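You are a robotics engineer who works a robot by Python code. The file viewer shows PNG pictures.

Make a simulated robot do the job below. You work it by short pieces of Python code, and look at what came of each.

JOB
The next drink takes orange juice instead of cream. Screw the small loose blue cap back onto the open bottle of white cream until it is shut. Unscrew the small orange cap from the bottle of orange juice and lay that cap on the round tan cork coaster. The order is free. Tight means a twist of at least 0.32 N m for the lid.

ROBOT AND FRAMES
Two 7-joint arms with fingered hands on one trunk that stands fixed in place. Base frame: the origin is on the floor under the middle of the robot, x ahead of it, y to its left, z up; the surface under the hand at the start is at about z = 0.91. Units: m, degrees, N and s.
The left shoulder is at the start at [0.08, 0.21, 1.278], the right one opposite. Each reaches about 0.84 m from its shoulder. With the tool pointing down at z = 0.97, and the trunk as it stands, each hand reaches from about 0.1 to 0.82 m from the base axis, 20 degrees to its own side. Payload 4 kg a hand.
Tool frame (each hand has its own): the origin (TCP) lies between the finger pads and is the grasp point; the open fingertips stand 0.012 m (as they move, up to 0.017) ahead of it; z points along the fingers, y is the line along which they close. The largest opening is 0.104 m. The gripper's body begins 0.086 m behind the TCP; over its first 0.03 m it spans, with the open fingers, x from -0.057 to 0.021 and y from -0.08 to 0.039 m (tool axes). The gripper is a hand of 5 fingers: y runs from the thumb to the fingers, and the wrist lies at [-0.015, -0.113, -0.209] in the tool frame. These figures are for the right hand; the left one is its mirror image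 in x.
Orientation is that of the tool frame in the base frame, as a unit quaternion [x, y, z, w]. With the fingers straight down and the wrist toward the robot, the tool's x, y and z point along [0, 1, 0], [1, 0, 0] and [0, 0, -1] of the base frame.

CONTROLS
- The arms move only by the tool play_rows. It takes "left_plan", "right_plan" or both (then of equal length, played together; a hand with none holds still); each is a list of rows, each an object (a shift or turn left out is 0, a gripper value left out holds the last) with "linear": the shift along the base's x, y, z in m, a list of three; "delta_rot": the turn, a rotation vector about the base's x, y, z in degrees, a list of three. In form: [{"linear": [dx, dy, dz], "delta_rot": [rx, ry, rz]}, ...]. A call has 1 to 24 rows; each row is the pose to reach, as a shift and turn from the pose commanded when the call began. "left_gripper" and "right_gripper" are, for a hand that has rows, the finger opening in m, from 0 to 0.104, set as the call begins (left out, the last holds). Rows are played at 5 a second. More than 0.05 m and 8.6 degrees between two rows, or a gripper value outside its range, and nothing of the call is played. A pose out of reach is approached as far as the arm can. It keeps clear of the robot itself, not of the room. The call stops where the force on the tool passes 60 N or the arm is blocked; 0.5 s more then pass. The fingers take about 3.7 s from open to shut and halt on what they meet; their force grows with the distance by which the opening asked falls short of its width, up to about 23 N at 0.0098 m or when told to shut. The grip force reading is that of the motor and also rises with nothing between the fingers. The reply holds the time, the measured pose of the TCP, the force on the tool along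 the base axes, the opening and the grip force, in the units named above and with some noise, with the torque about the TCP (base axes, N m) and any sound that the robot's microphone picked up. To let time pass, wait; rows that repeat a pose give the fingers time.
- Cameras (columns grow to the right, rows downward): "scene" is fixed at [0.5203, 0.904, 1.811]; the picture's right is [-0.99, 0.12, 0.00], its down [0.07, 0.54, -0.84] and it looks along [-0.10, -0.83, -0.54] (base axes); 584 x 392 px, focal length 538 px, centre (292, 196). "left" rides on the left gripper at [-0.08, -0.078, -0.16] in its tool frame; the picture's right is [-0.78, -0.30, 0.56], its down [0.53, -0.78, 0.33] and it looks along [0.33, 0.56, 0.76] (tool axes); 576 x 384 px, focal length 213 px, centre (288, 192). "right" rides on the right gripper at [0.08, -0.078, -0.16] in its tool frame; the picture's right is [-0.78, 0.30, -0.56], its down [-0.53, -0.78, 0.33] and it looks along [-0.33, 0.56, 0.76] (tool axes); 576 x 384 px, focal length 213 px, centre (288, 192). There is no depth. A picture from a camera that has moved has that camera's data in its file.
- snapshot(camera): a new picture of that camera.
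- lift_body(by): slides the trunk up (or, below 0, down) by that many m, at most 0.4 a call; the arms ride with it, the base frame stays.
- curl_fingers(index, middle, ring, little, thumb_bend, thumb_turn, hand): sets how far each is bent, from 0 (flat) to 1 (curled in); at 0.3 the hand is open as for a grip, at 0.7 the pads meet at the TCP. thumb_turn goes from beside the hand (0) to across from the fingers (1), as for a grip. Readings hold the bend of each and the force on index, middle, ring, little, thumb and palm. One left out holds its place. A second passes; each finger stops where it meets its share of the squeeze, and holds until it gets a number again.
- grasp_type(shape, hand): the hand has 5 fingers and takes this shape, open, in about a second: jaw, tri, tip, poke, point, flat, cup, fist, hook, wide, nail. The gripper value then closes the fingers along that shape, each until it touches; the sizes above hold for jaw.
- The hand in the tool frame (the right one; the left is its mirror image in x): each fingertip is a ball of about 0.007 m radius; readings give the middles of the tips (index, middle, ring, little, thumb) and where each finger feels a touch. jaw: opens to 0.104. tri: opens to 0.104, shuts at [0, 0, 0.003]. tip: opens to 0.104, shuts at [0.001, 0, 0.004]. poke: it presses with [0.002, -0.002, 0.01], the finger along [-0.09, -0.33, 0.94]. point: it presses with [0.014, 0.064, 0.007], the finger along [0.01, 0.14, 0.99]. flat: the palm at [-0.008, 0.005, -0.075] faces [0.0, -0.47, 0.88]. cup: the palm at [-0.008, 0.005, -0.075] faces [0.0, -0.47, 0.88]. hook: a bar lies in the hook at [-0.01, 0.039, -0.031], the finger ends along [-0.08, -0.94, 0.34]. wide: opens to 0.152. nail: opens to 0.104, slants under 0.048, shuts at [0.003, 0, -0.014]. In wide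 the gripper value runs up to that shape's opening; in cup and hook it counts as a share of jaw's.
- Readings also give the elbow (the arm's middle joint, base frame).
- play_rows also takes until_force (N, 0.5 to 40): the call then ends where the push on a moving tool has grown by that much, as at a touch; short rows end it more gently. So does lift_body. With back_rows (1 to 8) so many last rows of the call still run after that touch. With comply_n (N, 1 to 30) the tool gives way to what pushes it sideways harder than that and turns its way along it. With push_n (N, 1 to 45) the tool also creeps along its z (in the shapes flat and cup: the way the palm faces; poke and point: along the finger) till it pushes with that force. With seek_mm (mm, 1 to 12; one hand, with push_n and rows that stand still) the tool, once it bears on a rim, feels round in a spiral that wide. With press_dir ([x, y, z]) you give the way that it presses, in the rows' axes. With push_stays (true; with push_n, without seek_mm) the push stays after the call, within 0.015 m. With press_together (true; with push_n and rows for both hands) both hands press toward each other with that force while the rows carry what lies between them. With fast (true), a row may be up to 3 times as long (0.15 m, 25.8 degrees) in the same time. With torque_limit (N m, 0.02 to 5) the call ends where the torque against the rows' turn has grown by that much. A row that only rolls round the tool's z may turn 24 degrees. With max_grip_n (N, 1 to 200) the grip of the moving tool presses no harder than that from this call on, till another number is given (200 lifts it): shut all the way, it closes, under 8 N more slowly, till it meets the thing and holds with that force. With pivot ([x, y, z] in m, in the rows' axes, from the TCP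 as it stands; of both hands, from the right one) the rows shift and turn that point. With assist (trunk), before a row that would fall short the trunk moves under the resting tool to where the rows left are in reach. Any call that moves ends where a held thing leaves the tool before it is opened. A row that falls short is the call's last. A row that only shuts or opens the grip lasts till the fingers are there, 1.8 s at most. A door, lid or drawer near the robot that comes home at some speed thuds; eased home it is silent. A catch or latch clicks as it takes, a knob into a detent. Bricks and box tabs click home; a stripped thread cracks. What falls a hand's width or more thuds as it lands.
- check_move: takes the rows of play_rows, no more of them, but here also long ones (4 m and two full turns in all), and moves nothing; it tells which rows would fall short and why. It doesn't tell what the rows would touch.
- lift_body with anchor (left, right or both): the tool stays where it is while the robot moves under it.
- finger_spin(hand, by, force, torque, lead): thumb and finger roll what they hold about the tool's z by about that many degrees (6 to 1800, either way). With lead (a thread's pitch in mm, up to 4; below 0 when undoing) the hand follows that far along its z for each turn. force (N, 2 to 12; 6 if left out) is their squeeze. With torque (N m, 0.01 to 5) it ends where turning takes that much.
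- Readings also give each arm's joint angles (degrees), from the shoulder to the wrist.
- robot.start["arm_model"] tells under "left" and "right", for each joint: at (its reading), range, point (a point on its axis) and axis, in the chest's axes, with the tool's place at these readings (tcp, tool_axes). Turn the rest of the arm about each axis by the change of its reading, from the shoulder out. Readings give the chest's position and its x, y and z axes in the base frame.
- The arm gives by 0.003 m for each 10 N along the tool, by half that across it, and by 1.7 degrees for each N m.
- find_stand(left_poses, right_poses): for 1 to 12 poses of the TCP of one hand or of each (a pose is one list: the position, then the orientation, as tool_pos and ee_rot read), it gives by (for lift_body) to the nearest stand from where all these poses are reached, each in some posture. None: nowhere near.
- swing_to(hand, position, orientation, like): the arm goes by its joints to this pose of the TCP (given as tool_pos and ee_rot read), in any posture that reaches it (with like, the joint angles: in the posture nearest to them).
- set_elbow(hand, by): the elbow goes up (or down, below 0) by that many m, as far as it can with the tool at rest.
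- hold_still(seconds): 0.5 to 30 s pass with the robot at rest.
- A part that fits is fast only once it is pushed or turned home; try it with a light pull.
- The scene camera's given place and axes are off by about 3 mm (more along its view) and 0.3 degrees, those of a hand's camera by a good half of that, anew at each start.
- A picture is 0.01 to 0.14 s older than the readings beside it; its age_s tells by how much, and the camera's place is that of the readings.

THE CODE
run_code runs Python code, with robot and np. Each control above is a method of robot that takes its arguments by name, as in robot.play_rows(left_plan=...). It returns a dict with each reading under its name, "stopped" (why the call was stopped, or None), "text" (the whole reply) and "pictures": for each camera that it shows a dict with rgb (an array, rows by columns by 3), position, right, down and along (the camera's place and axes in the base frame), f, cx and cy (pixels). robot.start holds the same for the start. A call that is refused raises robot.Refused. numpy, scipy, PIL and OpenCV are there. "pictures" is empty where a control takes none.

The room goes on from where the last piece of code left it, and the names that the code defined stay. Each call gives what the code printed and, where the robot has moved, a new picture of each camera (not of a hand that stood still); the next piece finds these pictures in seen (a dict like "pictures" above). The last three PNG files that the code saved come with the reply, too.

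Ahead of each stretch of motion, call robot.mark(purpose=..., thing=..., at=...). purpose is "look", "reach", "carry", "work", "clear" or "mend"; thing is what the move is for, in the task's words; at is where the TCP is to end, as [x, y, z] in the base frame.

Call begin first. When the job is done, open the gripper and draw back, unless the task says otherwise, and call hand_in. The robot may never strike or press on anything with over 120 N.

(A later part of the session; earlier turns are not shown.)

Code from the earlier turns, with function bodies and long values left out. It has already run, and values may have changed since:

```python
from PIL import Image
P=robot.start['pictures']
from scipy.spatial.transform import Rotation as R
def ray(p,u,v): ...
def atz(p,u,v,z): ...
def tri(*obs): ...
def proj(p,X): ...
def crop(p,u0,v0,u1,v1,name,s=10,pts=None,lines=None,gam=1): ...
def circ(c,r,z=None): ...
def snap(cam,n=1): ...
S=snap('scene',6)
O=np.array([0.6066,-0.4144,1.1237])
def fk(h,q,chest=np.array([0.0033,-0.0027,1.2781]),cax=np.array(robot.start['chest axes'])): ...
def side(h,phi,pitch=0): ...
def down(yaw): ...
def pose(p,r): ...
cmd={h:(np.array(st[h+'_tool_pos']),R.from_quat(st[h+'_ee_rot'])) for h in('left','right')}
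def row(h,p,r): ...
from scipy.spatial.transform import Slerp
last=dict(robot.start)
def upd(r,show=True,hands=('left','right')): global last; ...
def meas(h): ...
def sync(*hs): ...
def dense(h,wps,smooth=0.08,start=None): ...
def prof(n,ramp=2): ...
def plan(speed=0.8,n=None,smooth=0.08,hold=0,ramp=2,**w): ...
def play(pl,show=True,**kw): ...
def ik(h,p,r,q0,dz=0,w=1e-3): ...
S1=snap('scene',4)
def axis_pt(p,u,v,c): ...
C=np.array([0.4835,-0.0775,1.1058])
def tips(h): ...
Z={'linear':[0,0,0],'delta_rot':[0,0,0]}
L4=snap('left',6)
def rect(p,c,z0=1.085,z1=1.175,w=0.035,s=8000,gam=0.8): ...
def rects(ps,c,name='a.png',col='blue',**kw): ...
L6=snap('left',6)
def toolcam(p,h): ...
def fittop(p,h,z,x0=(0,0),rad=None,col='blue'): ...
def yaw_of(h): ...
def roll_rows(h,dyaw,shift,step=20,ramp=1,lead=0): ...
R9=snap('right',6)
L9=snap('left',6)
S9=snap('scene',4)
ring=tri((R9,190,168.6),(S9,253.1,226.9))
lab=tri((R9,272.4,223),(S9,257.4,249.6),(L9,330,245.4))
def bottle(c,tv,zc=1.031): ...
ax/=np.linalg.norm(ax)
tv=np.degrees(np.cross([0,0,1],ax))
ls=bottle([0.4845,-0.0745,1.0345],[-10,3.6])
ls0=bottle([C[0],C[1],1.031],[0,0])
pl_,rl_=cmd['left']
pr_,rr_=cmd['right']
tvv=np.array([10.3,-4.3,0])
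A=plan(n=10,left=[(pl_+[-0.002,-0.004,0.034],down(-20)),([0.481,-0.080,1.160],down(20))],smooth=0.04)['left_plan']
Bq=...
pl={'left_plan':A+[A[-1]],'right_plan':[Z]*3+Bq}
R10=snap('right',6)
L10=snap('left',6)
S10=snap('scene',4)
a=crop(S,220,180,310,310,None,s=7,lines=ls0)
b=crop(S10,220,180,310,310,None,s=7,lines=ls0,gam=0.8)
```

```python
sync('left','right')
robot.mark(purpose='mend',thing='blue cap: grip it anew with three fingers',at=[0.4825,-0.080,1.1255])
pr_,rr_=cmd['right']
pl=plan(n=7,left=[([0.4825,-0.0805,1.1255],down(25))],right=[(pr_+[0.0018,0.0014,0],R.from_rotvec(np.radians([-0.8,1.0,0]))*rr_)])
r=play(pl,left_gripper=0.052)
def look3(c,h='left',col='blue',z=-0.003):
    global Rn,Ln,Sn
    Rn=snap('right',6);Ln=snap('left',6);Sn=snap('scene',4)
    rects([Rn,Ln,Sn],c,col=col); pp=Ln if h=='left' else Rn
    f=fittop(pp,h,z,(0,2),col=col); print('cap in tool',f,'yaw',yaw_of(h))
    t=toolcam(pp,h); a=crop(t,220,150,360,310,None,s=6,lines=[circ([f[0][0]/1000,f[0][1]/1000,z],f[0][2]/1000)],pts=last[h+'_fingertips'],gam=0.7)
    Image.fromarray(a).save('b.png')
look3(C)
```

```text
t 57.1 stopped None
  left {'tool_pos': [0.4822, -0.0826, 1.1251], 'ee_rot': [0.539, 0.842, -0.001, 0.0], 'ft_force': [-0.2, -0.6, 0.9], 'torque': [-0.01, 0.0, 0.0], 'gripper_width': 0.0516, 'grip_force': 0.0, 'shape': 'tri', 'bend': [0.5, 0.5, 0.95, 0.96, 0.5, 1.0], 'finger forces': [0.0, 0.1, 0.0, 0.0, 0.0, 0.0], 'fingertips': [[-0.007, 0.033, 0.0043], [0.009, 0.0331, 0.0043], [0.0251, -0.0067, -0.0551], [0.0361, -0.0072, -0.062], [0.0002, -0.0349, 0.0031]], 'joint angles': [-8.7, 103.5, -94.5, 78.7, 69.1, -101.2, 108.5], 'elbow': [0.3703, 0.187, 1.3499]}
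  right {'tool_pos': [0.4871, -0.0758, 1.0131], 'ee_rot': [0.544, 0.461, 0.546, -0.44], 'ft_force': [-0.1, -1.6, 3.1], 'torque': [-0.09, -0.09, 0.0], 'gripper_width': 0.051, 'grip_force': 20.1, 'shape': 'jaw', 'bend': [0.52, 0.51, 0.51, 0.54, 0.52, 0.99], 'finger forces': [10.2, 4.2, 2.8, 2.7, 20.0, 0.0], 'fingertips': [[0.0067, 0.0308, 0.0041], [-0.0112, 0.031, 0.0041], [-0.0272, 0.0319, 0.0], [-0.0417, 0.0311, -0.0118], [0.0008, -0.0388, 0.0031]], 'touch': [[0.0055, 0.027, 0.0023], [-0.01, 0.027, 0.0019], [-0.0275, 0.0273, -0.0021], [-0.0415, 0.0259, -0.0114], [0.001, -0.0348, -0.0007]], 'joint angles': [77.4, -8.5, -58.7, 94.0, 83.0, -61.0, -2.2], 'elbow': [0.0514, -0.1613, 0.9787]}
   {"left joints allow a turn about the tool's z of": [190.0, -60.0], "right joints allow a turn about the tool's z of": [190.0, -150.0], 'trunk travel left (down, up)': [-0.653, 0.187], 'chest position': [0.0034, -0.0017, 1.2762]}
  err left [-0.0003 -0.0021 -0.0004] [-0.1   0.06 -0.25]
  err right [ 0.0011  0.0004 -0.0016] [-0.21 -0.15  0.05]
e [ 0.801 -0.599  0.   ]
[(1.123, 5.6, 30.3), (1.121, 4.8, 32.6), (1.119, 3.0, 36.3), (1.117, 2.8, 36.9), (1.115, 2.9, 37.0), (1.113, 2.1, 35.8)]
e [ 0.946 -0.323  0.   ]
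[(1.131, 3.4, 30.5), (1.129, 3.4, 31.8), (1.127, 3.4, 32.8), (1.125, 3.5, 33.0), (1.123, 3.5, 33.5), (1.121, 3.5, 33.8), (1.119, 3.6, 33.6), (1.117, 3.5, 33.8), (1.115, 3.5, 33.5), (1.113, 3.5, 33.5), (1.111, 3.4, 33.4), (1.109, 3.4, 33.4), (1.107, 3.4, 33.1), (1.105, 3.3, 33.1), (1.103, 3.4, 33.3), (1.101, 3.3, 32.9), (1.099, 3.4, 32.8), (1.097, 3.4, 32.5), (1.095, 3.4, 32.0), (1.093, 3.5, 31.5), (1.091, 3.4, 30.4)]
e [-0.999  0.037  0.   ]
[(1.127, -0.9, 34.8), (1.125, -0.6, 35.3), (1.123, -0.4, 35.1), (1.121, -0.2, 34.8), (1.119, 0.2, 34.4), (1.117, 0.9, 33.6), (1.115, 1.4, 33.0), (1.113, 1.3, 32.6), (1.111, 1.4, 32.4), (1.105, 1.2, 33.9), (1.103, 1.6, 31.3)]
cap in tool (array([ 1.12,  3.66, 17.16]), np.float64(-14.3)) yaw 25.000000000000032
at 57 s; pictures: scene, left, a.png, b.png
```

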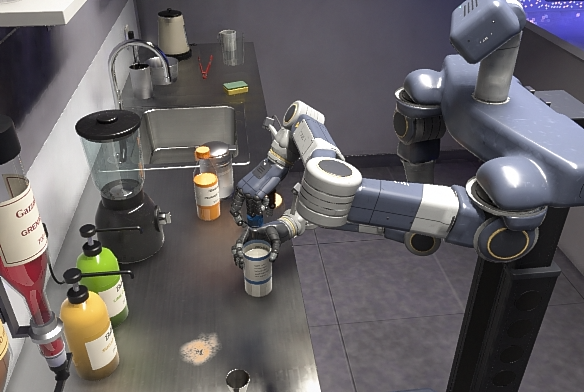

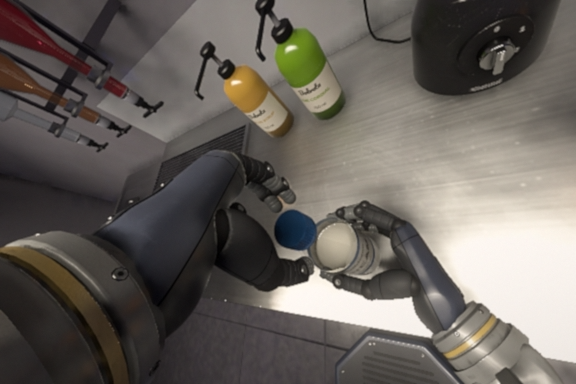

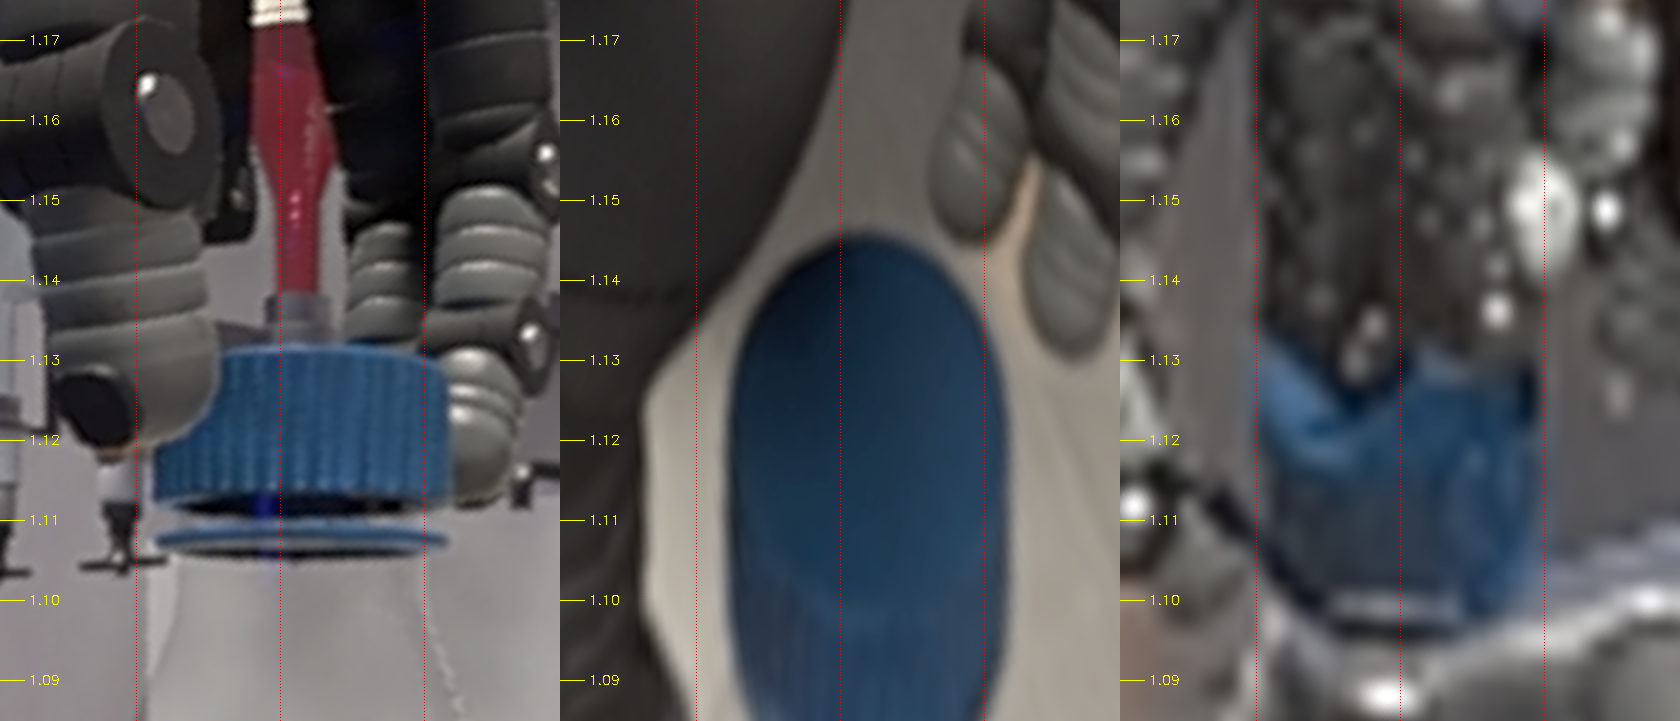

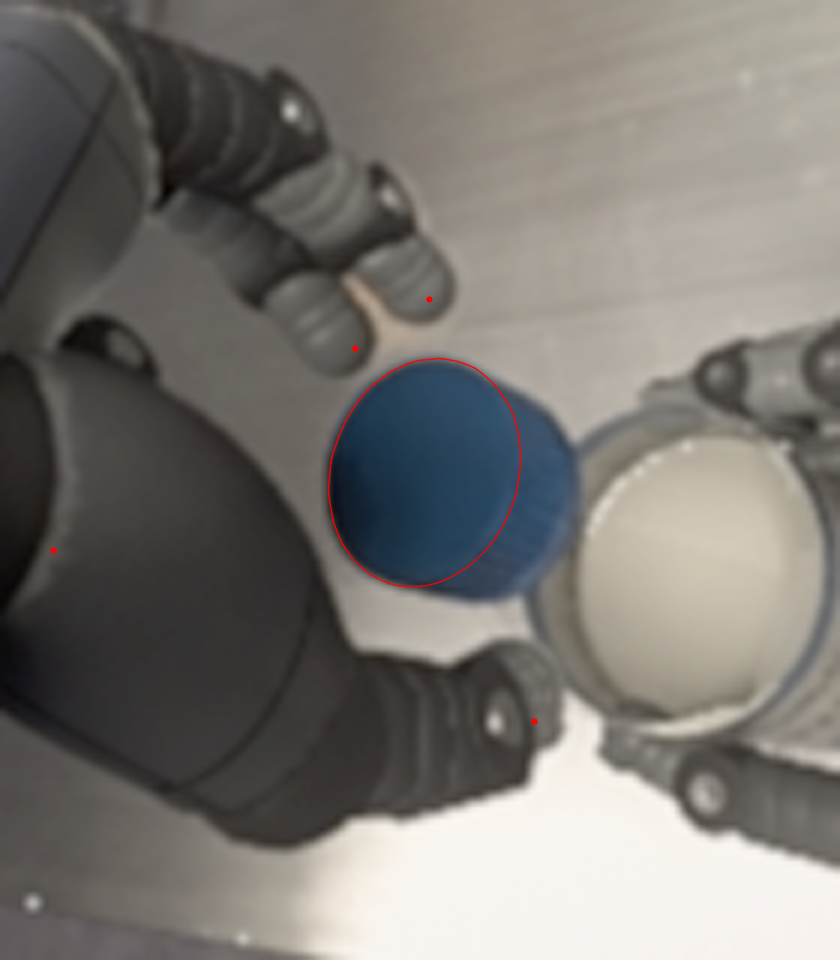

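```python
robot.mark(purpose='work',thing='screw the blue cap tight on the bottle of white cream',at=[0.4825,-0.081,1.123])
sync('left')
r=play({'left_plan':[Z]},left_gripper=0.0,max_grip_n=18)
if last['left_grip_force']>10 and min(last['left_finger forces'][:2])>1:
    pl=roll_rows('left',-50,np.array([0.482,-0.0805,1.1245])-cmd['left'][0],step=7,ramp=2)
    r=play(pl,torque_limit=0.42)
look3(C)
```

```text
t 58.8 stopped None
  left {'tool_pos': [0.4824, -0.0823, 1.1247], 'ee_rot': [0.538, 0.843, 0.0, 0.001], 'ft_force': [1.6, 0.9, 0.1], 'mean force': [0.47, 0.22, -0.16], 'torque': [-0.01, -0.02, 0.05], 'gripper_width': 0.0266, 'grip_force': 17.6, 'shape': 'tri', 'bend': [0.6, 0.6, 0.98, 0.99, 0.58, 1.0], 'finger forces': [9.1, 7.5, 0.0, 0.0, 15.8, 0.1], 'fingertips': [[-0.0083, 0.0201, 0.0036], [0.0093, 0.0196, 0.0035], [0.0251, -0.0067, -0.0594], [0.0368, -0.0066, -0.0658], [-0.0007, -0.0226, 0.0026]], 'touch': [[-0.0077, 0.0162, 0.004], [0.0069, 0.0163, 0.0035], None, None, [0.0001, -0.0182, 0.0023]], 'joint angles': [-8.7, 103.4, -94.6, 78.7, 69.0, -101.2, 108.6], 'elbow': [0.3703, 0.187, 1.3499]}
  right {'tool_pos': [0.4868, -0.0759, 1.0133], 'ee_rot': [0.545, 0.46, 0.546, -0.44], 'ft_force': [-2.5, -2.4, 3.9], 'mean force': [-0.73, -1.79, 3.53], 'torque': [-0.1, -0.07, -0.07], 'gripper_width': 0.051, 'grip_force': 20.5, 'shape': 'jaw', 'bend': [0.52, 0.52, 0.51, 0.54, 0.52, 1.0], 'finger forces': [9.7, 3.9, 2.7, 3.6, 21.7, 0.0], 'fingertips': [[0.0057, 0.0314, 0.0043], [-0.0112, 0.031, 0.0041], [-0.0272, 0.0319, 0.0], [-0.042, 0.0297, -0.0128], [0.0003, -0.039, 0.0026]], 'touch': [[0.006, 0.0279, 0.0018], [-0.0103, 0.0258, 0.0017], [-0.0271, 0.0273, -0.002], [-0.0426, 0.0262, -0.0112], [-0.0005, -0.0355, -0.0018]], 'joint angles': [77.4, -8.7, -58.6, 94.1, 83.0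, -61.1, -2.3], 'elbow': [0.0514, -0.1613, 0.9787]}
   {"left joints allow a turn about the tool's z of": [190.0, -60.0], 'trunk travel left (down, up)': [-0.653, 0.187], 'chest position': [0.0034, -0.0017, 1.2761]}
  err left [ 0.0002  0.0003 -0.0004] [ 0.03 -0.16  0.16]
t 60.8 stopped stopped in row 7 (left hand): the torque grew by the amount asked; the commanded pose is now the measured one
  left {'tool_pos': [0.4823, -0.0793, 1.1252], 'ee_rot': [0.738, 0.675, 0.002, 0.002], 'ft_force': [0.7, -0.5, -0.2], 'torque': [0.02, -0.1, 0.46], 'gripper_width': 0.0253, 'grip_force': 18.3, 'shape': 'tri', 'bend': [0.59, 0.62, 1.0, 1.0, 0.59, 0.98], 'finger forces': [10.4, 11.6, 0.1, 0.0, 19.2, 0.0], 'fingertips': [[-0.0093, 0.0216, 0.0043], [0.0084, 0.0181, 0.003], [0.0251, -0.0052, -0.0648], [0.0379, -0.0051, -0.0699], [-0.0068, -0.0223, 0.0029]], 'touch': [[-0.0074, 0.0178, 0.0036], [0.0063, 0.014, 0.0031], None, None, [-0.0061, -0.0171, 0.0018]], 'joint angles': [3.0, 103.3, -91.8, 90.5, 66.0, -83.7, 84.7], 'elbow': [0.3716, 0.2433, 1.3489]}
  right {'tool_pos': [0.4885, -0.076, 1.014], 'ee_rot': [0.551, 0.455, 0.55, -0.431], 'ft_force': [-2.3, 0.2, 1.3], 'torque': [-0.14, -0.04, -0.46], 'gripper_width': 0.0506, 'grip_force': 19.9, 'shape': 'jaw', 'bend': [0.52, 0.52, 0.52, 0.54, 0.52, 1.0], 'finger forces': [9.5, 3.9, 2.4, 3.8, 23.7, 0.0], 'fingertips': [[0.0056, 0.0298, 0.0041], [-0.0112, 0.031, 0.0041], [-0.0272, 0.0319, 0.0], [-0.0433, 0.0301, -0.0122], [0.0003, -0.039, 0.0026]], 'touch': [[0.0047, 0.0258, 0.0016], [-0.0111, 0.0262, 0.0028], [-0.0272, 0.0265, -0.0019], [-0.0412, 0.0263, -0.0112], [0.0005, -0.0357, -0.0041]], 'joint angles': [77.3, -10.3, -57.7, 94.7, 81.7, -60.6, -2.9], 'elbow': [0.0482, -0.151, 0.9873]}
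   {"left joints allow a turn about the tool's z of": [150.0, -90.0], 'trunk travel left (down, up)': [-0.653, 0.187], 'chest position': [0.0019, -0.0006, 1.2801], 'stopped in row 7 (left hand)': 'the torque grew by the amount asked; the commanded pose is now the measured one'}
e [ 0.787 -0.617  0.   ]
[(1.119, 8.0, 30.8), (1.117, 7.3, 33.1), (1.115, 5.1, 37.3), (1.113, 4.4, 37.1), (1.107, 3.6, 34.6)]
e [ 0.655 -0.755  0.   ]
[(1.133, 4.3, 31.4), (1.131, 4.4, 32.8), (1.129, 4.4, 34.0), (1.127, 4.3, 35.5), (1.125, 4.4, 35.5), (1.123, 4.5, 35.0), (1.121, 4.8, 34.5), (1.119, 4.9, 34.1), (1.117, 5.0, 34.0), (1.115, 5.1, 33.5), (1.113, 5.6, 32.9), (1.111, 6.3, 31.3)]
e [-0.999  0.037  0.   ]
[(1.141, -10.7, 36.6), (1.133, -0.6, 35.1), (1.131, -1.2, 39.3), (1.129, -0.7, 38.4), (1.127, 0.0, 37.0), (1.125, 1.2, 35.6), (1.123, 2.1, 34.0), (1.121, 2.8, 33.0), (1.119, 3.1, 32.3), (1.117, 3.4, 30.5), (1.115, 3.6, 30.1), (1.113, 3.5, 30.0), (1.109, 3.9, 30.3), (1.107, 3.3, 33.0), (1.105, 1.8, 33.1), (1.103, 1.7, 30.1)]
cap in tool (array([-1.64,  3.55, 16.93]), np.float64(-28.0)) yaw -5.105837076029037
at 61 s; pictures: scene, left, a.png, b.png
```

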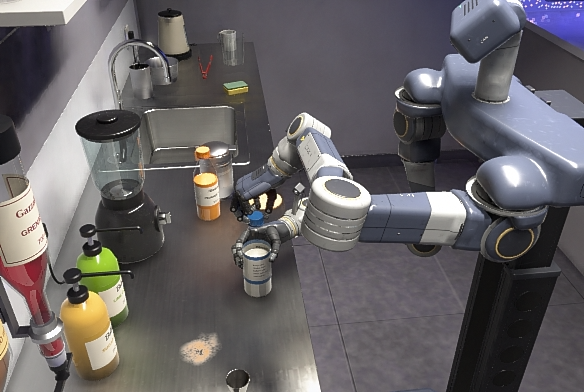

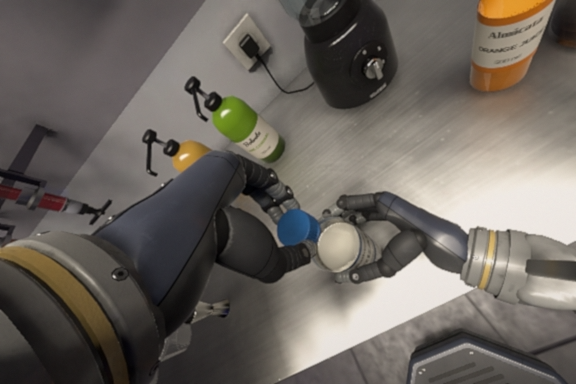

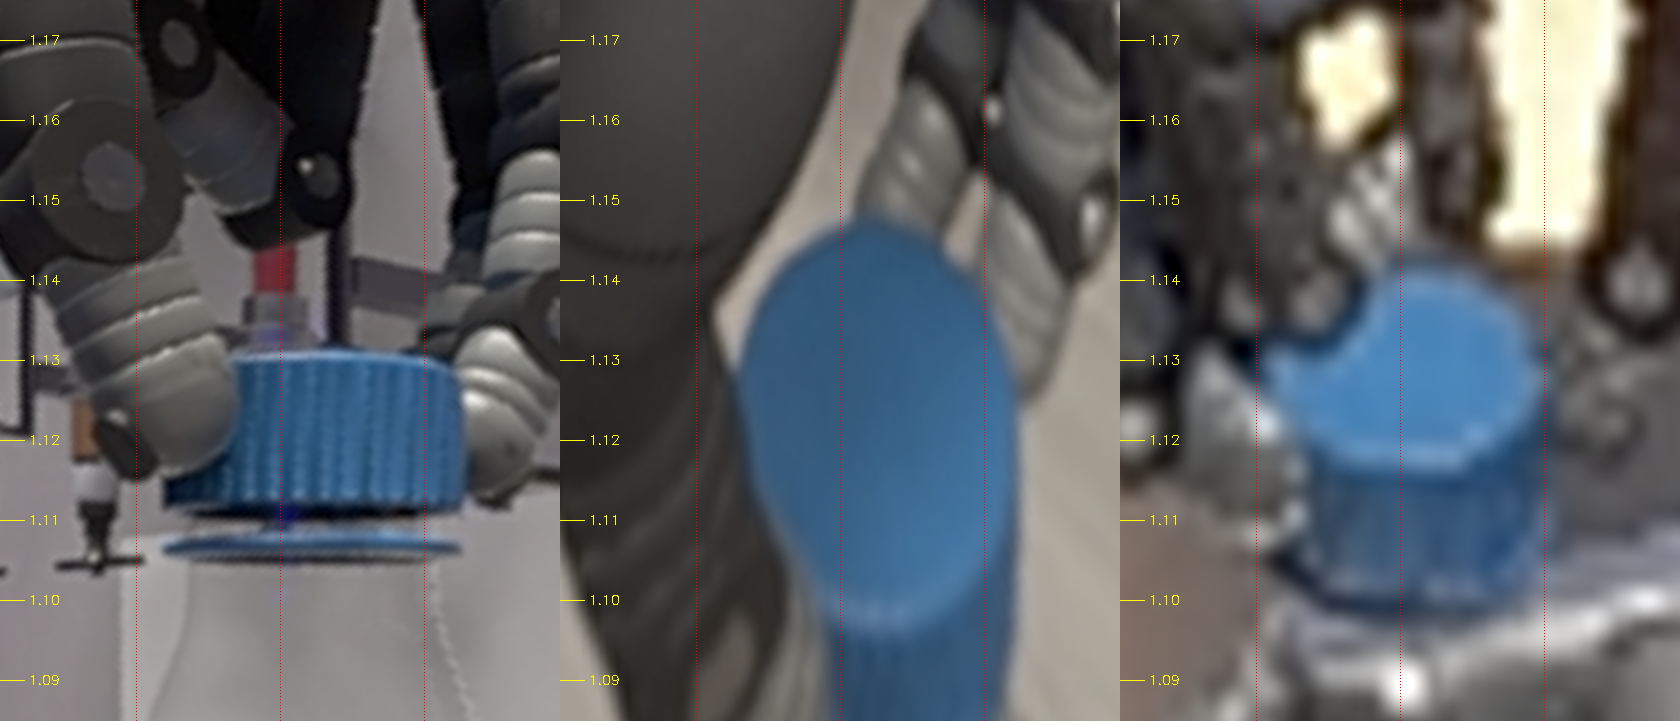

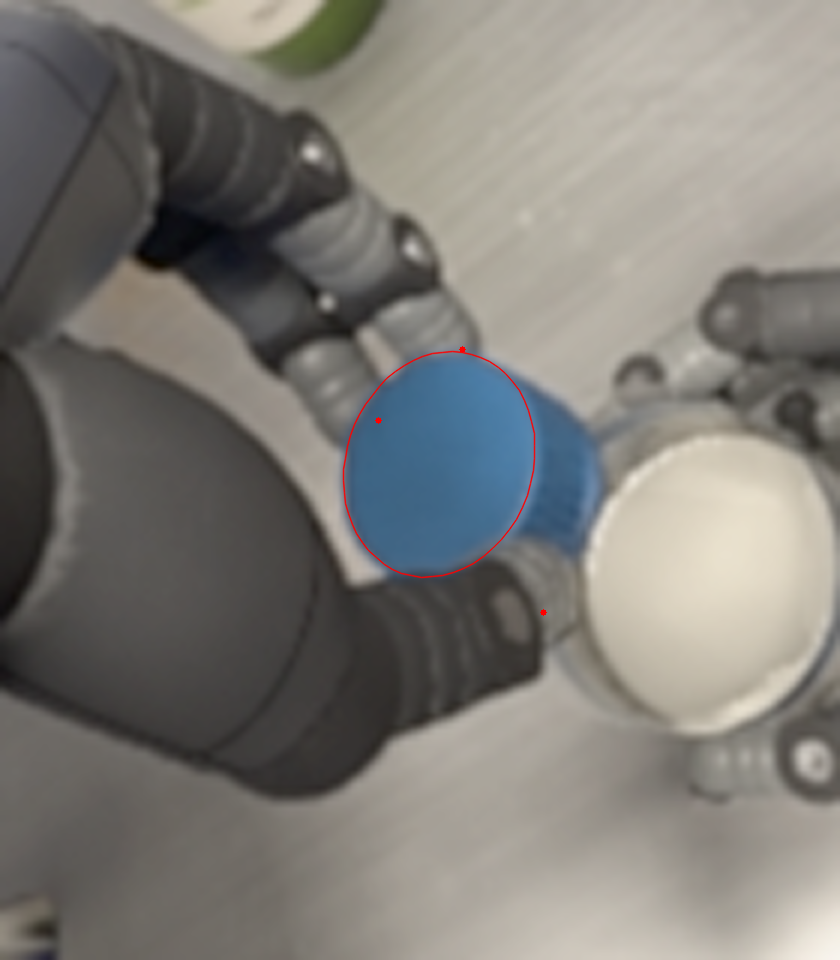

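```python
print('OJ cap',tri((L6,185.5-1.5,127.5),(S1,180+135/6,130+117/6),(P['right'],757/3,509/3)))
crop(L6,150,80,290,190,'a.png',s=8,lines=[circ(O,0.018),circ(O,0.034,1.03),circ([0.57,-0.53,1.08],0.045),circ([0.57,-0.53,0.91],0.043)])
crop(L4,280,0,530,140,'b.png',s=6,lines=[circ(O,0.018),circ(O,0.034,1.03),circ(O,0.034,0.91),circ([0.57,-0.53,0.91],0.043),circ([0.4356,-0.4661,0.914],0.05)])
sync('left','right')
pl_,rl_=cmd['left']; pr_,rr_=cmd['right']; zt=rr_.apply([0,0,1])
Hr=np.array([O[0],O[1],1.31]); Rh=down(-60)
mid=Slerp([0,1],R.concatenate([rr_,Rh]))
PR=plan(speed=0.85,smooth=0.04,right=[(pr_-0.075*zt+[0,0,0.015],rr_),([0.49,-0.29,1.16],mid(0.4)),([0.56,-0.385,1.28],mid(0.8)),(Hr,Rh)])['right_plan']
PL=plan(n=8,left=[(pl_+[0,0,0.075],rl_)])['left_plan']
n=len(PR)+4
plA={'right_plan':[Z]*4+PR,'left_plan':[Z]*3+PL+[PL[-1]]*(n-11)}
print(n,robot.check_move(**plA)['text'])
q=np.array(last['right_joint angles'])
for rw in PR:
    p=pr_+rw['linear'];rr=R.from_rotvec(np.radians(rw['delta_rot']))*rr_
    q,e,js=ik('right',p,rr,q); print(p.round(3),q.round(0),round(e,4),js[3].round(2),js[5].round(2),(p+rr.apply([0.08,-0.078,-0.16])).round(2))
for phi,pitch in[(-78,10),(-82,10),(-86,10),(-82,14),(-82,18)]:
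    Rl=side('left',phi,pitch); Hl=np.array([O[0],O[1],1.165]); mid=Slerp([0,1],R.concatenate([rl_,Rl]))
    plB=plan(speed=0.8,smooth=0.05,left=[(pl_+[0,0,0.075],rl_),(Hl-0.08*Rl.apply([0,0,1])+[-0.01,0,0.03],mid(0.85)),(Hl,Rl)])
    q=np.array(last['left_joint angles'])
    for rw in plB['left_plan']:
        q,e,js=ik('left',pl_+rw['linear'],R.from_rotvec(np.radians(rw['delta_rot']))*rl_,q)
    print(phi,pitch,q.round(0),round(e,4),js[3].round(3),js[5].round(3),robot.check_move(**plB,right_plan=[PR[-1]]*len(plB['left_plan']))['text'].split('\n')[0])
```

```text
OJ cap (array([ 0.6063, -0.4147,  1.123 ]), [0.0021, 0.0016, 0.0014])
22 every row is in reach
left fingertips at the last pose, as now bent (base frame): [[0.502, -0.091, 1.195], [0.501, -0.073, 1.197], [0.48, -0.055, 1.265], [0.481, -0.043, 1.27], [0.46, -0.085, 1.197]]
right fingertips at the last pose, as now bent (base frame): [[0.625, -0.437, 1.305], [0.611, -0.446, 1.305], [0.598, -0.455, 1.309], [0.583, -0.462, 1.321], [0.586, -0.38, 1.307]]
[ 0.486 -0.089  1.017] [ 78.  -9. -57.  95.  82. -62.  -2.] 0.0 [ 0.05 -0.16  0.98] [ 0.33 -0.27  1.  ] [ 0.37 -0.23  1.1 ]
[ 0.48  -0.114  1.023] [ 79.  -7. -55.  96.  83. -66.  -0.] 0.0 [ 0.05 -0.17  0.98] [ 0.32 -0.29  1.01] [ 0.37 -0.25  1.11]
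[ 0.475 -0.149  1.036] [ 81.  -4. -52.  98.  82. -70.   5.] 0.0 [ 0.06 -0.18  0.98] [ 0.32 -0.33  1.03] [ 0.36 -0.28  1.12]
[ 0.476 -0.177  1.056] [ 82.   1. -52. 104.  78. -70.  15.] 0.0 [ 0.06 -0.21  0.98] [ 0.31 -0.35  1.07] [ 0.36 -0.3   1.16]
[ 0.479 -0.202  1.079] [ 81.   9. -51. 109.  72. -70.  27.] 0.0 [ 0.07 -0.25  0.98] [ 0.31 -0.36  1.12] [ 0.37 -0.31  1.2 ]
[ 0.482 -0.227  1.102] [ 79.  18. -50. 112.  68. -72.  39.] 0.0 [ 0.08 -0.3   0.99] [ 0.31 -0.37  1.17] [ 0.38 -0.32  1.24]
[ 0.485 -0.252  1.125] [ 76.  29. -48. 114.  65. -76.  49.] 0.0 [ 0.1  -0.34  1.01] [ 0.31 -0.38  1.22] [ 0.39 -0.32  1.28]
[ 0.489 -0.276  1.148] [ 74.  40. -45. 113.  64. -81.  57.] 0.0 [ 0.12 -0.39  1.04] [ 0.31 -0.39  1.26] [ 0.4  -0.33  1.31]
[ 0.497 -0.297  1.17 ] [ 71.  50. -44. 111.  63. -86.  63.] 0.0 [ 0.14 -0.42  1.07] [ 0.33 -0.39  1.31] [ 0.41 -0.33  1.34]
[ 0.508 -0.315  1.191] [ 68.  60. -43. 107.  62. -90.  68.] 0.0 [ 0.16 -0.45  1.11] [ 0.34 -0.39  1.35] [ 0.44 -0.33  1.37]
[ 0.521 -0.332  1.212] [ 65.  69. -43. 102.  61. -95.  70.] 0.0 [ 0.19 -0.47  1.16] [ 0.36 -0.38  1.38] [ 0.46 -0.33  1.4 ]
[ 0.533 -0.348  1.234] [ 61.  78. -43.  95.  60. -99.  71.] 0.0 [ 0.21 -0.47  1.2 ] [ 0.39 -0.38  1.42] [ 0.49 -0.32  1.42]
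[ 0.545 -0.365  1.255] [  58.   85.  -45.   87.   59. -102.   70.] 0.0 [ 0.22 -0.47  1.24] [ 0.41 -0.37  1.45] [ 0.51 -0.32  1.44]
[ 0.559 -0.381  1.274] [  55.   92.  -48.   79.   57. -105.   68.] 0.0 [ 0.24 -0.46  1.28] [ 0.44 -0.36  1.48] [ 0.54 -0.32  1.46]
[ 0.574 -0.393  1.288] [  50.   98.  -51.   70.   55. -106.   65.] 0.0 [ 0.26 -0.45  1.31] [ 0.47 -0.35  1.5 ] [ 0.57 -0.32  1.47]
[ 0.59  -0.404  1.299] [  45.  103.  -56.   61.   51. -107.   62.] 0.0 [ 0.28 -0.43  1.33] [ 0.5  -0.34  1.51] [ 0.6  -0.31  1.47]
[ 0.601 -0.411  1.306] [  41.  106.  -60.   53.   49. -107.   59.] 0.0 [ 0.29 -0.41  1.35] [ 0.53 -0.33  1.52] [ 0.63 -0.31  1.47]
[ 0.607 -0.414  1.31 ] [  38.  107.  -62.   49.   48. -107.   58.] 0.0 [ 0.3  -0.4   1.36] [ 0.54 -0.32  1.52] [ 0.64 -0.31  1.47]
-78 10 [-41.  78. -74.  19. -12. -18. 169.] 0.0 [0.314 0.032 1.212] [ 0.452 -0.234  1.187] every row is in reach
-82 10 [-40.  77. -64.  18. -13. -12. 159.] 0.0 [0.314 0.036 1.202] [ 0.465 -0.224  1.187] every row is in reach
-86 10 [-40.  76. -56.  16.   3.  -6. 136.] 0.0 [0.312 0.036 1.197] [ 0.479 -0.214  1.187] every row is in reach
-82 14 [-40.  80. -73.  18.   8. -14. 146.] 0.0 [0.319 0.036 1.219] [ 0.465 -0.226  1.201] every row is in reach
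-82 18 [-40.  82. -79.  18.  25. -17. 134.] 0.0 [0.32  0.034 1.233] [ 0.466 -0.229  1.215] every row is in reach
at 61 s; pictures: scene, a.png, b.png
```

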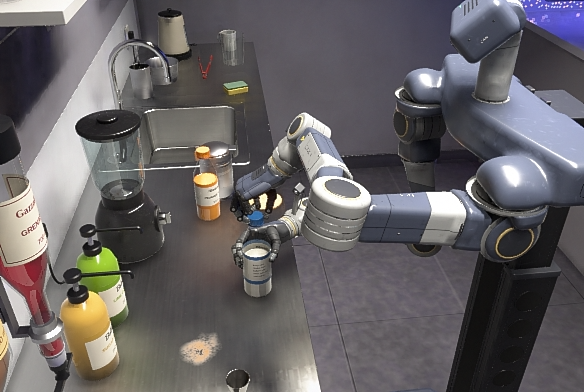

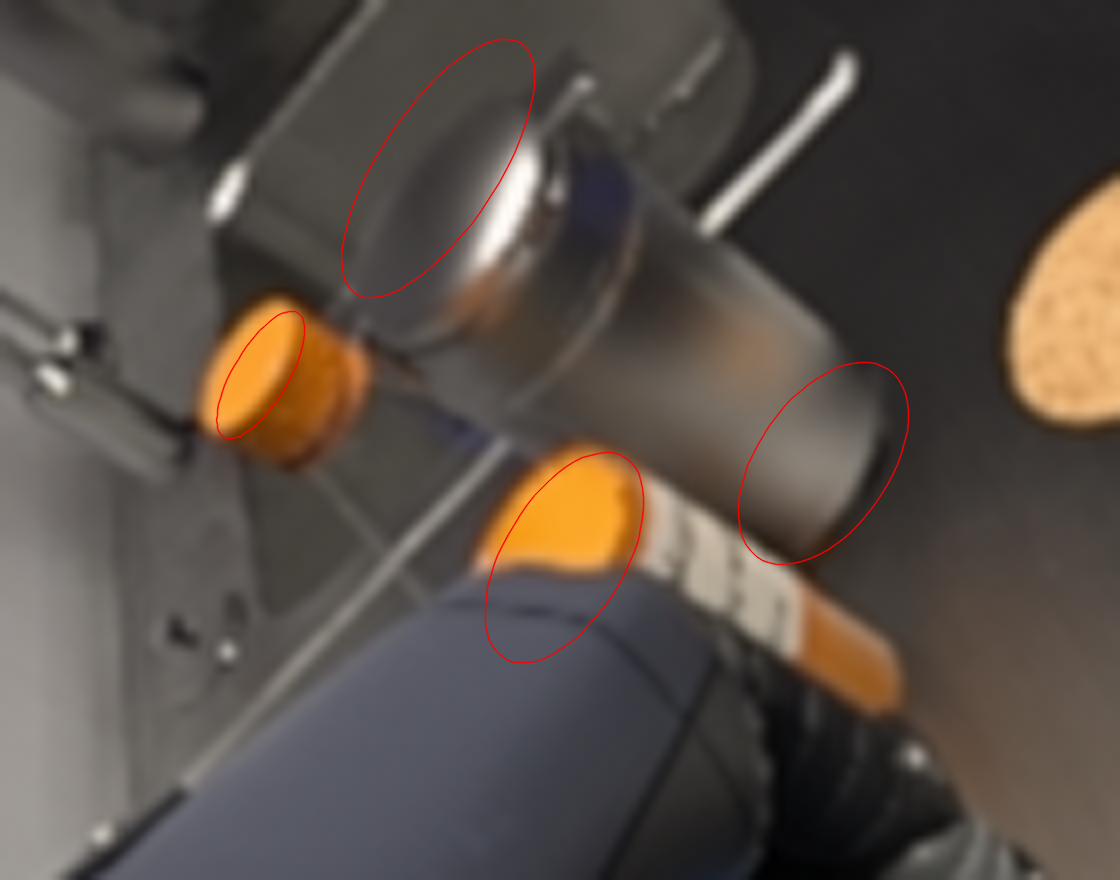

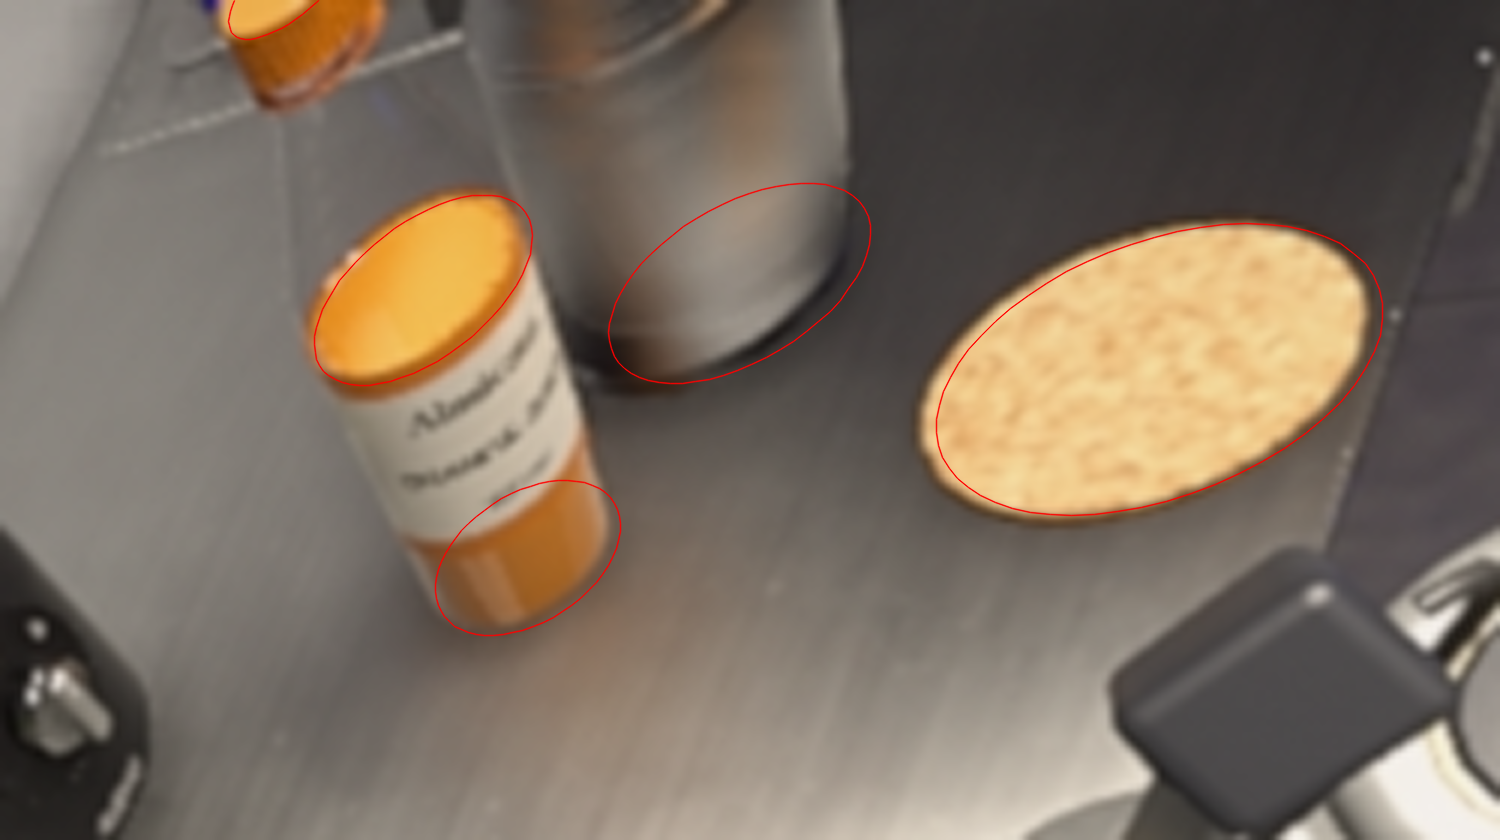

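```python
robot.mark(purpose='clear',thing='bottle of white cream, now shut',at=[float(v) for v in Hr])
r=play(plA,left_gripper=0.104,right_gripper=0.104)
S11=snap('scene',4);R11=snap('right',6);L11=snap('left',6)
a=crop(S,170,130,310,310,None,s=5);b=crop(S11,170,130,310,310,None,s=5)
Image.fromarray(np.hstack([a,b])).save('a.png')
```

```text
t 68.2 stopped None
  left {'tool_pos': [0.482, -0.0799, 1.1985], 'ee_rot': [0.742, 0.67, 0.001, 0.002], 'ft_force': [-0.2, -0.4, -0.7], 'torque': [0.0, -0.02, 0.01], 'gripper_width': 0.098, 'grip_force': 0.0, 'shape': 'tri', 'bend': [0.3, 0.3, 0.95, 0.96, 0.15, 0.97], 'finger forces': [0.0, 0.1, 0.1, 0.1, 0.0, 0.1], 'fingertips': [[-0.0082, 0.0589, 0.003], [0.0074, 0.0587, 0.004], [0.0246, -0.0076, -0.0555], [0.0359, -0.0079, -0.0616], [-0.001, -0.0596, 0.0009]], 'joint angles': [3.4, 110.3, -84.1, 86.6, 73.4, -89.1, 77.7], 'elbow': [0.3603, 0.2459, 1.3787]}
  right {'tool_pos': [0.6056, -0.4139, 1.3099], 'ee_rot': [0.966, 0.257, 0.0, -0.009], 'ft_force': [0.6, 0.0, -0.3], 'torque': [0.03, 0.03, -0.02], 'gripper_width': 0.0988, 'grip_force': 0.1, 'shape': 'jaw', 'bend': [0.3, 0.3, 0.3, 0.34, 0.33, 0.97], 'finger forces': [0.0, 0.0, 0.0, 0.0, 0.1, 0.0], 'fingertips': [[0.0056, 0.058, 0.0022], [-0.0113, 0.0597, 0.0043], [-0.027, 0.0599, 0.0005], [-0.0422, 0.0536, -0.0171], [0.0012, -0.0597, 0.001]], 'joint angles': [37.2, 104.3, -54.6, 50.1, 41.0, -109.8, 56.0], 'elbow': [0.303, -0.3958, 1.3414]}
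   {"left joints allow a turn about the tool's z of": [140.0, -50.0], "right joints allow a turn about the tool's z of": [20.0, -80.0], 'trunk travel left (down, up)': [-0.653, 0.187], 'chest position': [0.0045, -0.0013, 1.2798]}
  err right [-0.001   0.0005 -0.0001] [ 1.    0.27 -0.2 ]
  err left [-0.0003 -0.0006 -0.0017] [-0.08  0.08 -0.73]
at 68 s; pictures: scene, right, left, a.png
```

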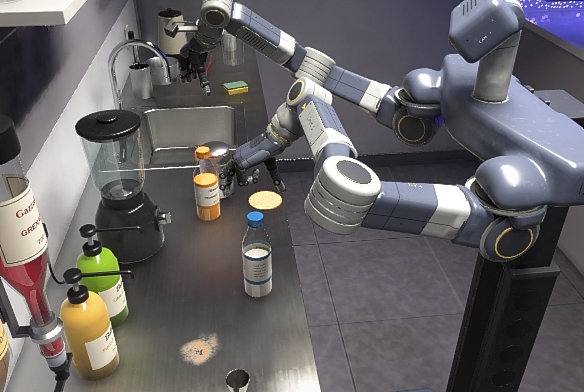

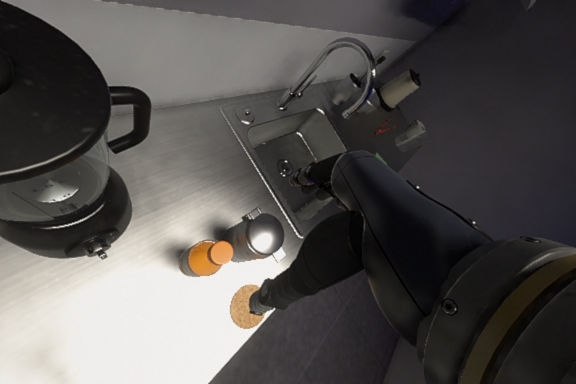

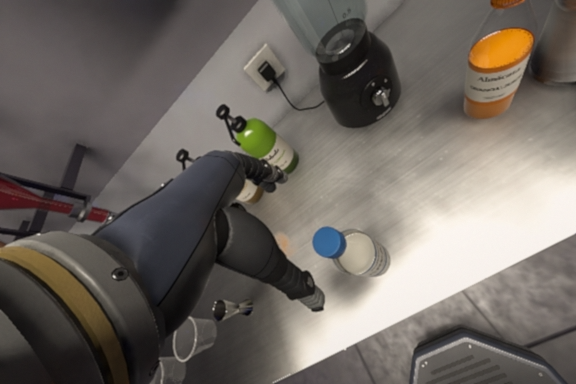

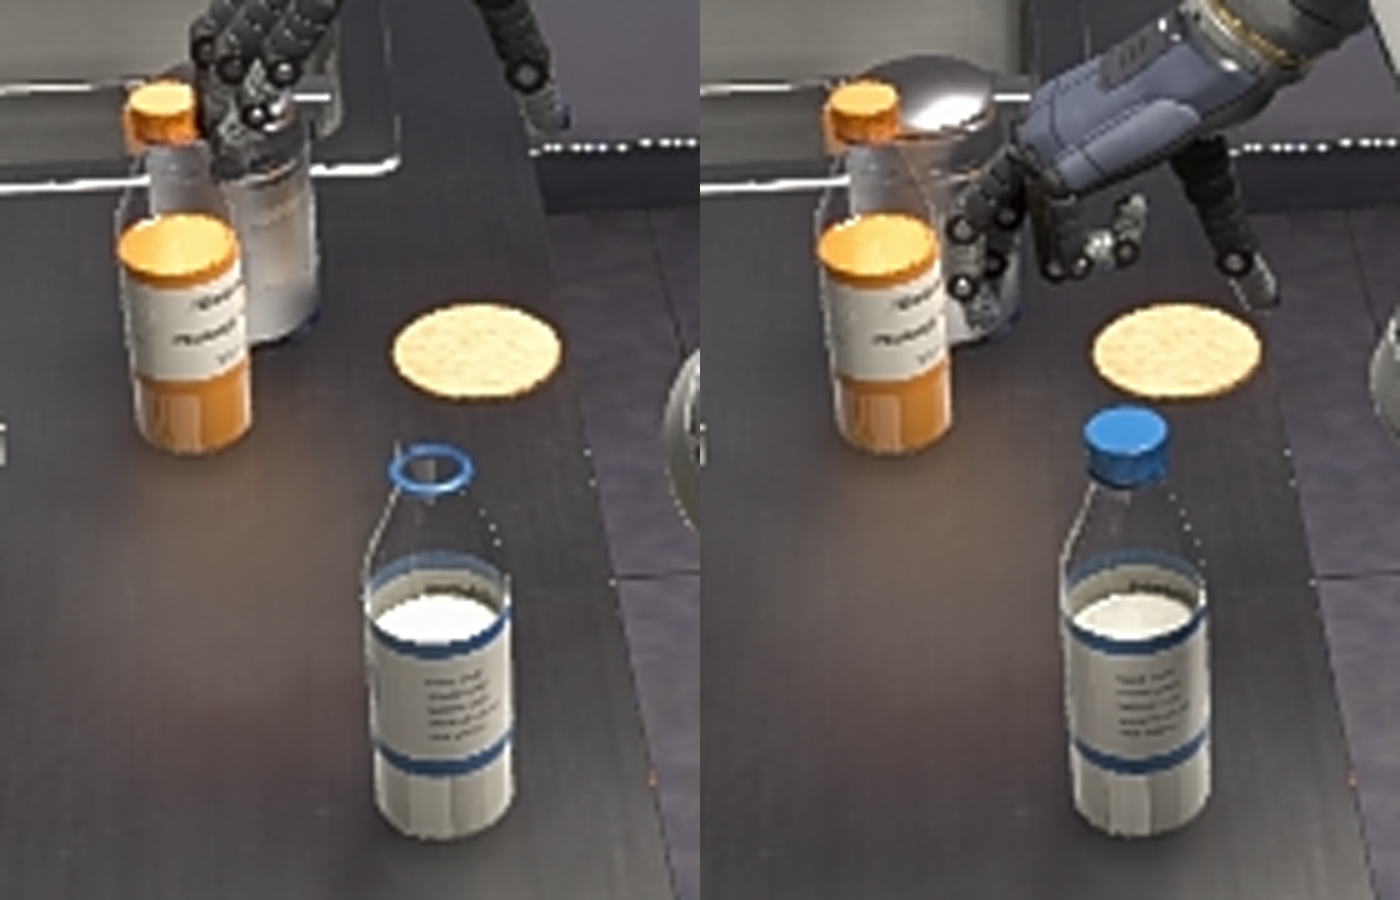

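```python
print('OJ cap',tri((R11,222.5,252.3),(S11,170+163/5,130+100/5),(P['right'],757/3,509/3)),tri((R11,222.5,252.3),(P['right'],757/3,509/3)))
crop(R11,165,200,295,335,'a.png',s=8,lines=[circ(O,0.018),circ(O,0.034,1.03),circ(O,0.034,0.91),circ([0.4356,-0.4661,0.914],0.05)])
sync('left'); pl_,rl_=cmd['left']
Rl=side('left',-79,14); Hl=np.array([O[0],O[1]-0.001,1.163]); mid=Slerp([0,1],R.concatenate([rl_,Rl]))
plB=plan(speed=0.75,smooth=0.07,left=[(Hl-0.08*Rl.apply([0,0,1])+[-0.015,0,0.015],mid(0.8)),(Hl,Rl)])
q=np.array(last['left_joint angles'])
for rw in plB['left_plan']:
    p=pl_+rw['linear'];rr=R.from_rotvec(np.radians(rw['delta_rot']))*rl_
    q,e,js=ik('left',p,rr,q); print(p.round(3),q.round(0),round(e,4),js[3].round(3),js[5].round(3),(p+rr.apply([-0.08,-0.078,-0.16])).round(2))
ck=robot.check_move(**plB)['text'];print(ck)
if ck.startswith('every'):
    robot.mark(purpose='reach',thing='bottle of orange juice (left hand) and its orange cap (right hand)',at=[float(O[0]),float(O[1]),1.028])
    upd(robot.grasp_type(shape='jaw',hand='left'),show=False)
    upd(robot.grasp_type(shape='tri',hand='right'),show=False)
    sync('right')
    plB['right_plan']=plan(n=len(plB['left_plan']),right=[([O[0],O[1],1.29],down(-62))])['right_plan']
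    r=play(plB,right_gripper=0.056)
```

```text
OJ cap (array([ 0.6055, -0.416 ,  1.1241]), [0.0026, 0.0016, 0.002]) (array([ 0.6045, -0.4154,  1.1287]), [0.0016, 0.0016])
[ 0.485 -0.088  1.198] [  3. 109. -84.  85.  73. -87.  78.] 0.0 [0.362 0.244 1.376] [ 0.372 -0.055  1.406] [ 0.4  -0.15  1.36]
[ 0.491 -0.105  1.198] [  2. 108. -84.  84.  71. -85.  80.] 0.0 [0.365 0.239 1.369] [ 0.377 -0.059  1.403] [ 0.41 -0.16  1.36]
[ 0.5   -0.13   1.198] [  1. 106. -84.  82.  69. -81.  84.] 0.0 [0.369 0.232 1.359] [ 0.385 -0.066  1.397] [ 0.41 -0.17  1.37]
[ 0.509 -0.155  1.198] [ -1. 104. -84.  80.  66. -77.  88.] 0.0 [0.372 0.225 1.349] [ 0.391 -0.073  1.389] [ 0.42 -0.18  1.37]
[ 0.518 -0.18   1.198] [ -2. 102. -84.  78.  63. -72.  91.] 0.0 [0.375 0.216 1.337] [ 0.398 -0.081  1.379] [ 0.43 -0.19  1.37]
[ 0.528 -0.205  1.198] [ -4. 100. -84.  75.  60. -68.  96.] 0.0 [0.377 0.206 1.326] [ 0.404 -0.09   1.367] [ 0.44 -0.2   1.37]
[ 0.537 -0.229  1.198] [ -6.  97. -84.  73.  56. -63. 100.] 0.0 [0.378 0.195 1.313] [ 0.41  -0.101  1.354] [ 0.45 -0.21  1.37]
[ 0.546 -0.254  1.198] [ -9.  95. -84.  70.  52. -58. 105.] 0.0 [0.379 0.183 1.301] [ 0.416 -0.113  1.34 ] [ 0.46 -0.22  1.37]
[ 0.555 -0.279  1.198] [-12.  92. -83.  66.  47. -54. 110.] 0.0 [0.378 0.168 1.288] [ 0.422 -0.127  1.324] [ 0.46 -0.22  1.36]
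[ 0.564 -0.304  1.197] [-15.  90. -83.  62.  41. -48. 116.] 0.0 [0.375 0.152 1.274] [ 0.428 -0.142  1.307] [ 0.47 -0.24  1.35]
[ 0.574 -0.33   1.195] [-19.  87. -82.  56.  35. -43. 122.] 0.0 [0.37  0.132 1.26 ] [ 0.434 -0.16   1.287] [ 0.48 -0.25  1.34]
[ 0.584 -0.357  1.188] [-24.  84. -81.  48.  28. -37. 129.] 0.0 [0.361 0.108 1.245] [ 0.44  -0.182  1.262] [ 0.49 -0.26  1.33]
[ 0.595 -0.386  1.176] [-30.  81. -80.  37.  18. -29. 139.] 0.0 [0.345 0.076 1.23 ] [ 0.448 -0.207  1.231] [ 0.5  -0.28  1.3 ]
[ 0.603 -0.406  1.167] [-37.  80. -78.  26.  10. -22. 148.] 0.0 [0.328 0.048 1.224] [ 0.453 -0.225  1.21 ] [ 0.5  -0.29  1.29]
[ 0.607 -0.415  1.163] [-41.  80. -78.  18.   4. -18. 155.] 0.0 [0.316 0.031 1.223] [ 0.456 -0.234  1.199] [ 0.5  -0.3   1.28]
every row is in reach
left fingertips at the last pose, as now bent (base frame): [[0.666, -0.41, 1.172], [0.665, -0.407, 1.156], [0.589, -0.358, 1.153], [0.586, -0.35, 1.144], [0.548, -0.428, 1.164]]
t 73.5 stopped None
  left {'tool_pos': [0.6077, -0.4161, 1.1639], 'ee_rot': [0.501, 0.61, -0.39, 0.474], 'ft_force': [-0.2, 0.2, 0.3], 'torque': [0.05, -0.01, -0.05], 'gripper_width': 0.0961, 'grip_force': 0.1, 'shape': 'jaw', 'bend': [0.3, 0.3, 0.3, 0.31, 0.35, 0.97], 'finger forces': [0.0, 0.0, 0.0, 0.1, 0.1, 0.0], 'fingertips': [[-0.0068, 0.0585, 0.0021], [0.0102, 0.0583, 0.0048], [0.0278, 0.0597, -0.0006], [0.0431, 0.0566, -0.0186], [-0.0003, -0.0583, 0.0003]], 'joint angles': [-40.1, 79.8, -75.1, 20.1, 3.5, -19.5, 152.9], 'elbow': [0.321, 0.0355, 1.2203]}
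  right {'tool_pos': [0.6078, -0.4131, 1.2897], 'ee_rot': [0.97, 0.244, 0.0, -0.002], 'ft_force': [0.0, 0.5, 0.1], 'torque': [0.01, 0.04, 0.02], 'gripper_width': 0.0564, 'grip_force': 0.0, 'shape': 'tri', 'bend': [0.48, 0.48, 0.95, 0.96, 0.48, 1.0], 'finger forces': [0.0, 0.0, 0.0, 0.1, 0.1, 0.1], 'fingertips': [[0.0091, 0.0346, 0.0044], [-0.0099, 0.036, 0.0037], [-0.0245, -0.0067, -0.0558], [-0.0357, -0.0083, -0.0611], [-0.0001, -0.036, 0.0029]], 'joint angles': [37.6, 101.8, -55.7, 53.3, 39.7, -110.0, 59.1], 'elbow': [0.3046, -0.4012, 1.3292]}
   {"left joints allow a turn about the tool's z of": [0.0, -30.0], "right joints allow a turn about the tool's z of": [30.0, -100.0], 'trunk travel left (down, up)': [-0.653, 0.187], 'chest position': [0.0043, -0.0024, 1.2785]}
  err left [ 0.0011 -0.0007  0.0009] [0.25 0.1  0.17]
  err right [ 0.0012  0.0013 -0.0003] [0.22 0.06 0.24]
at 73 s; pictures: scene, right, left, a.png
```

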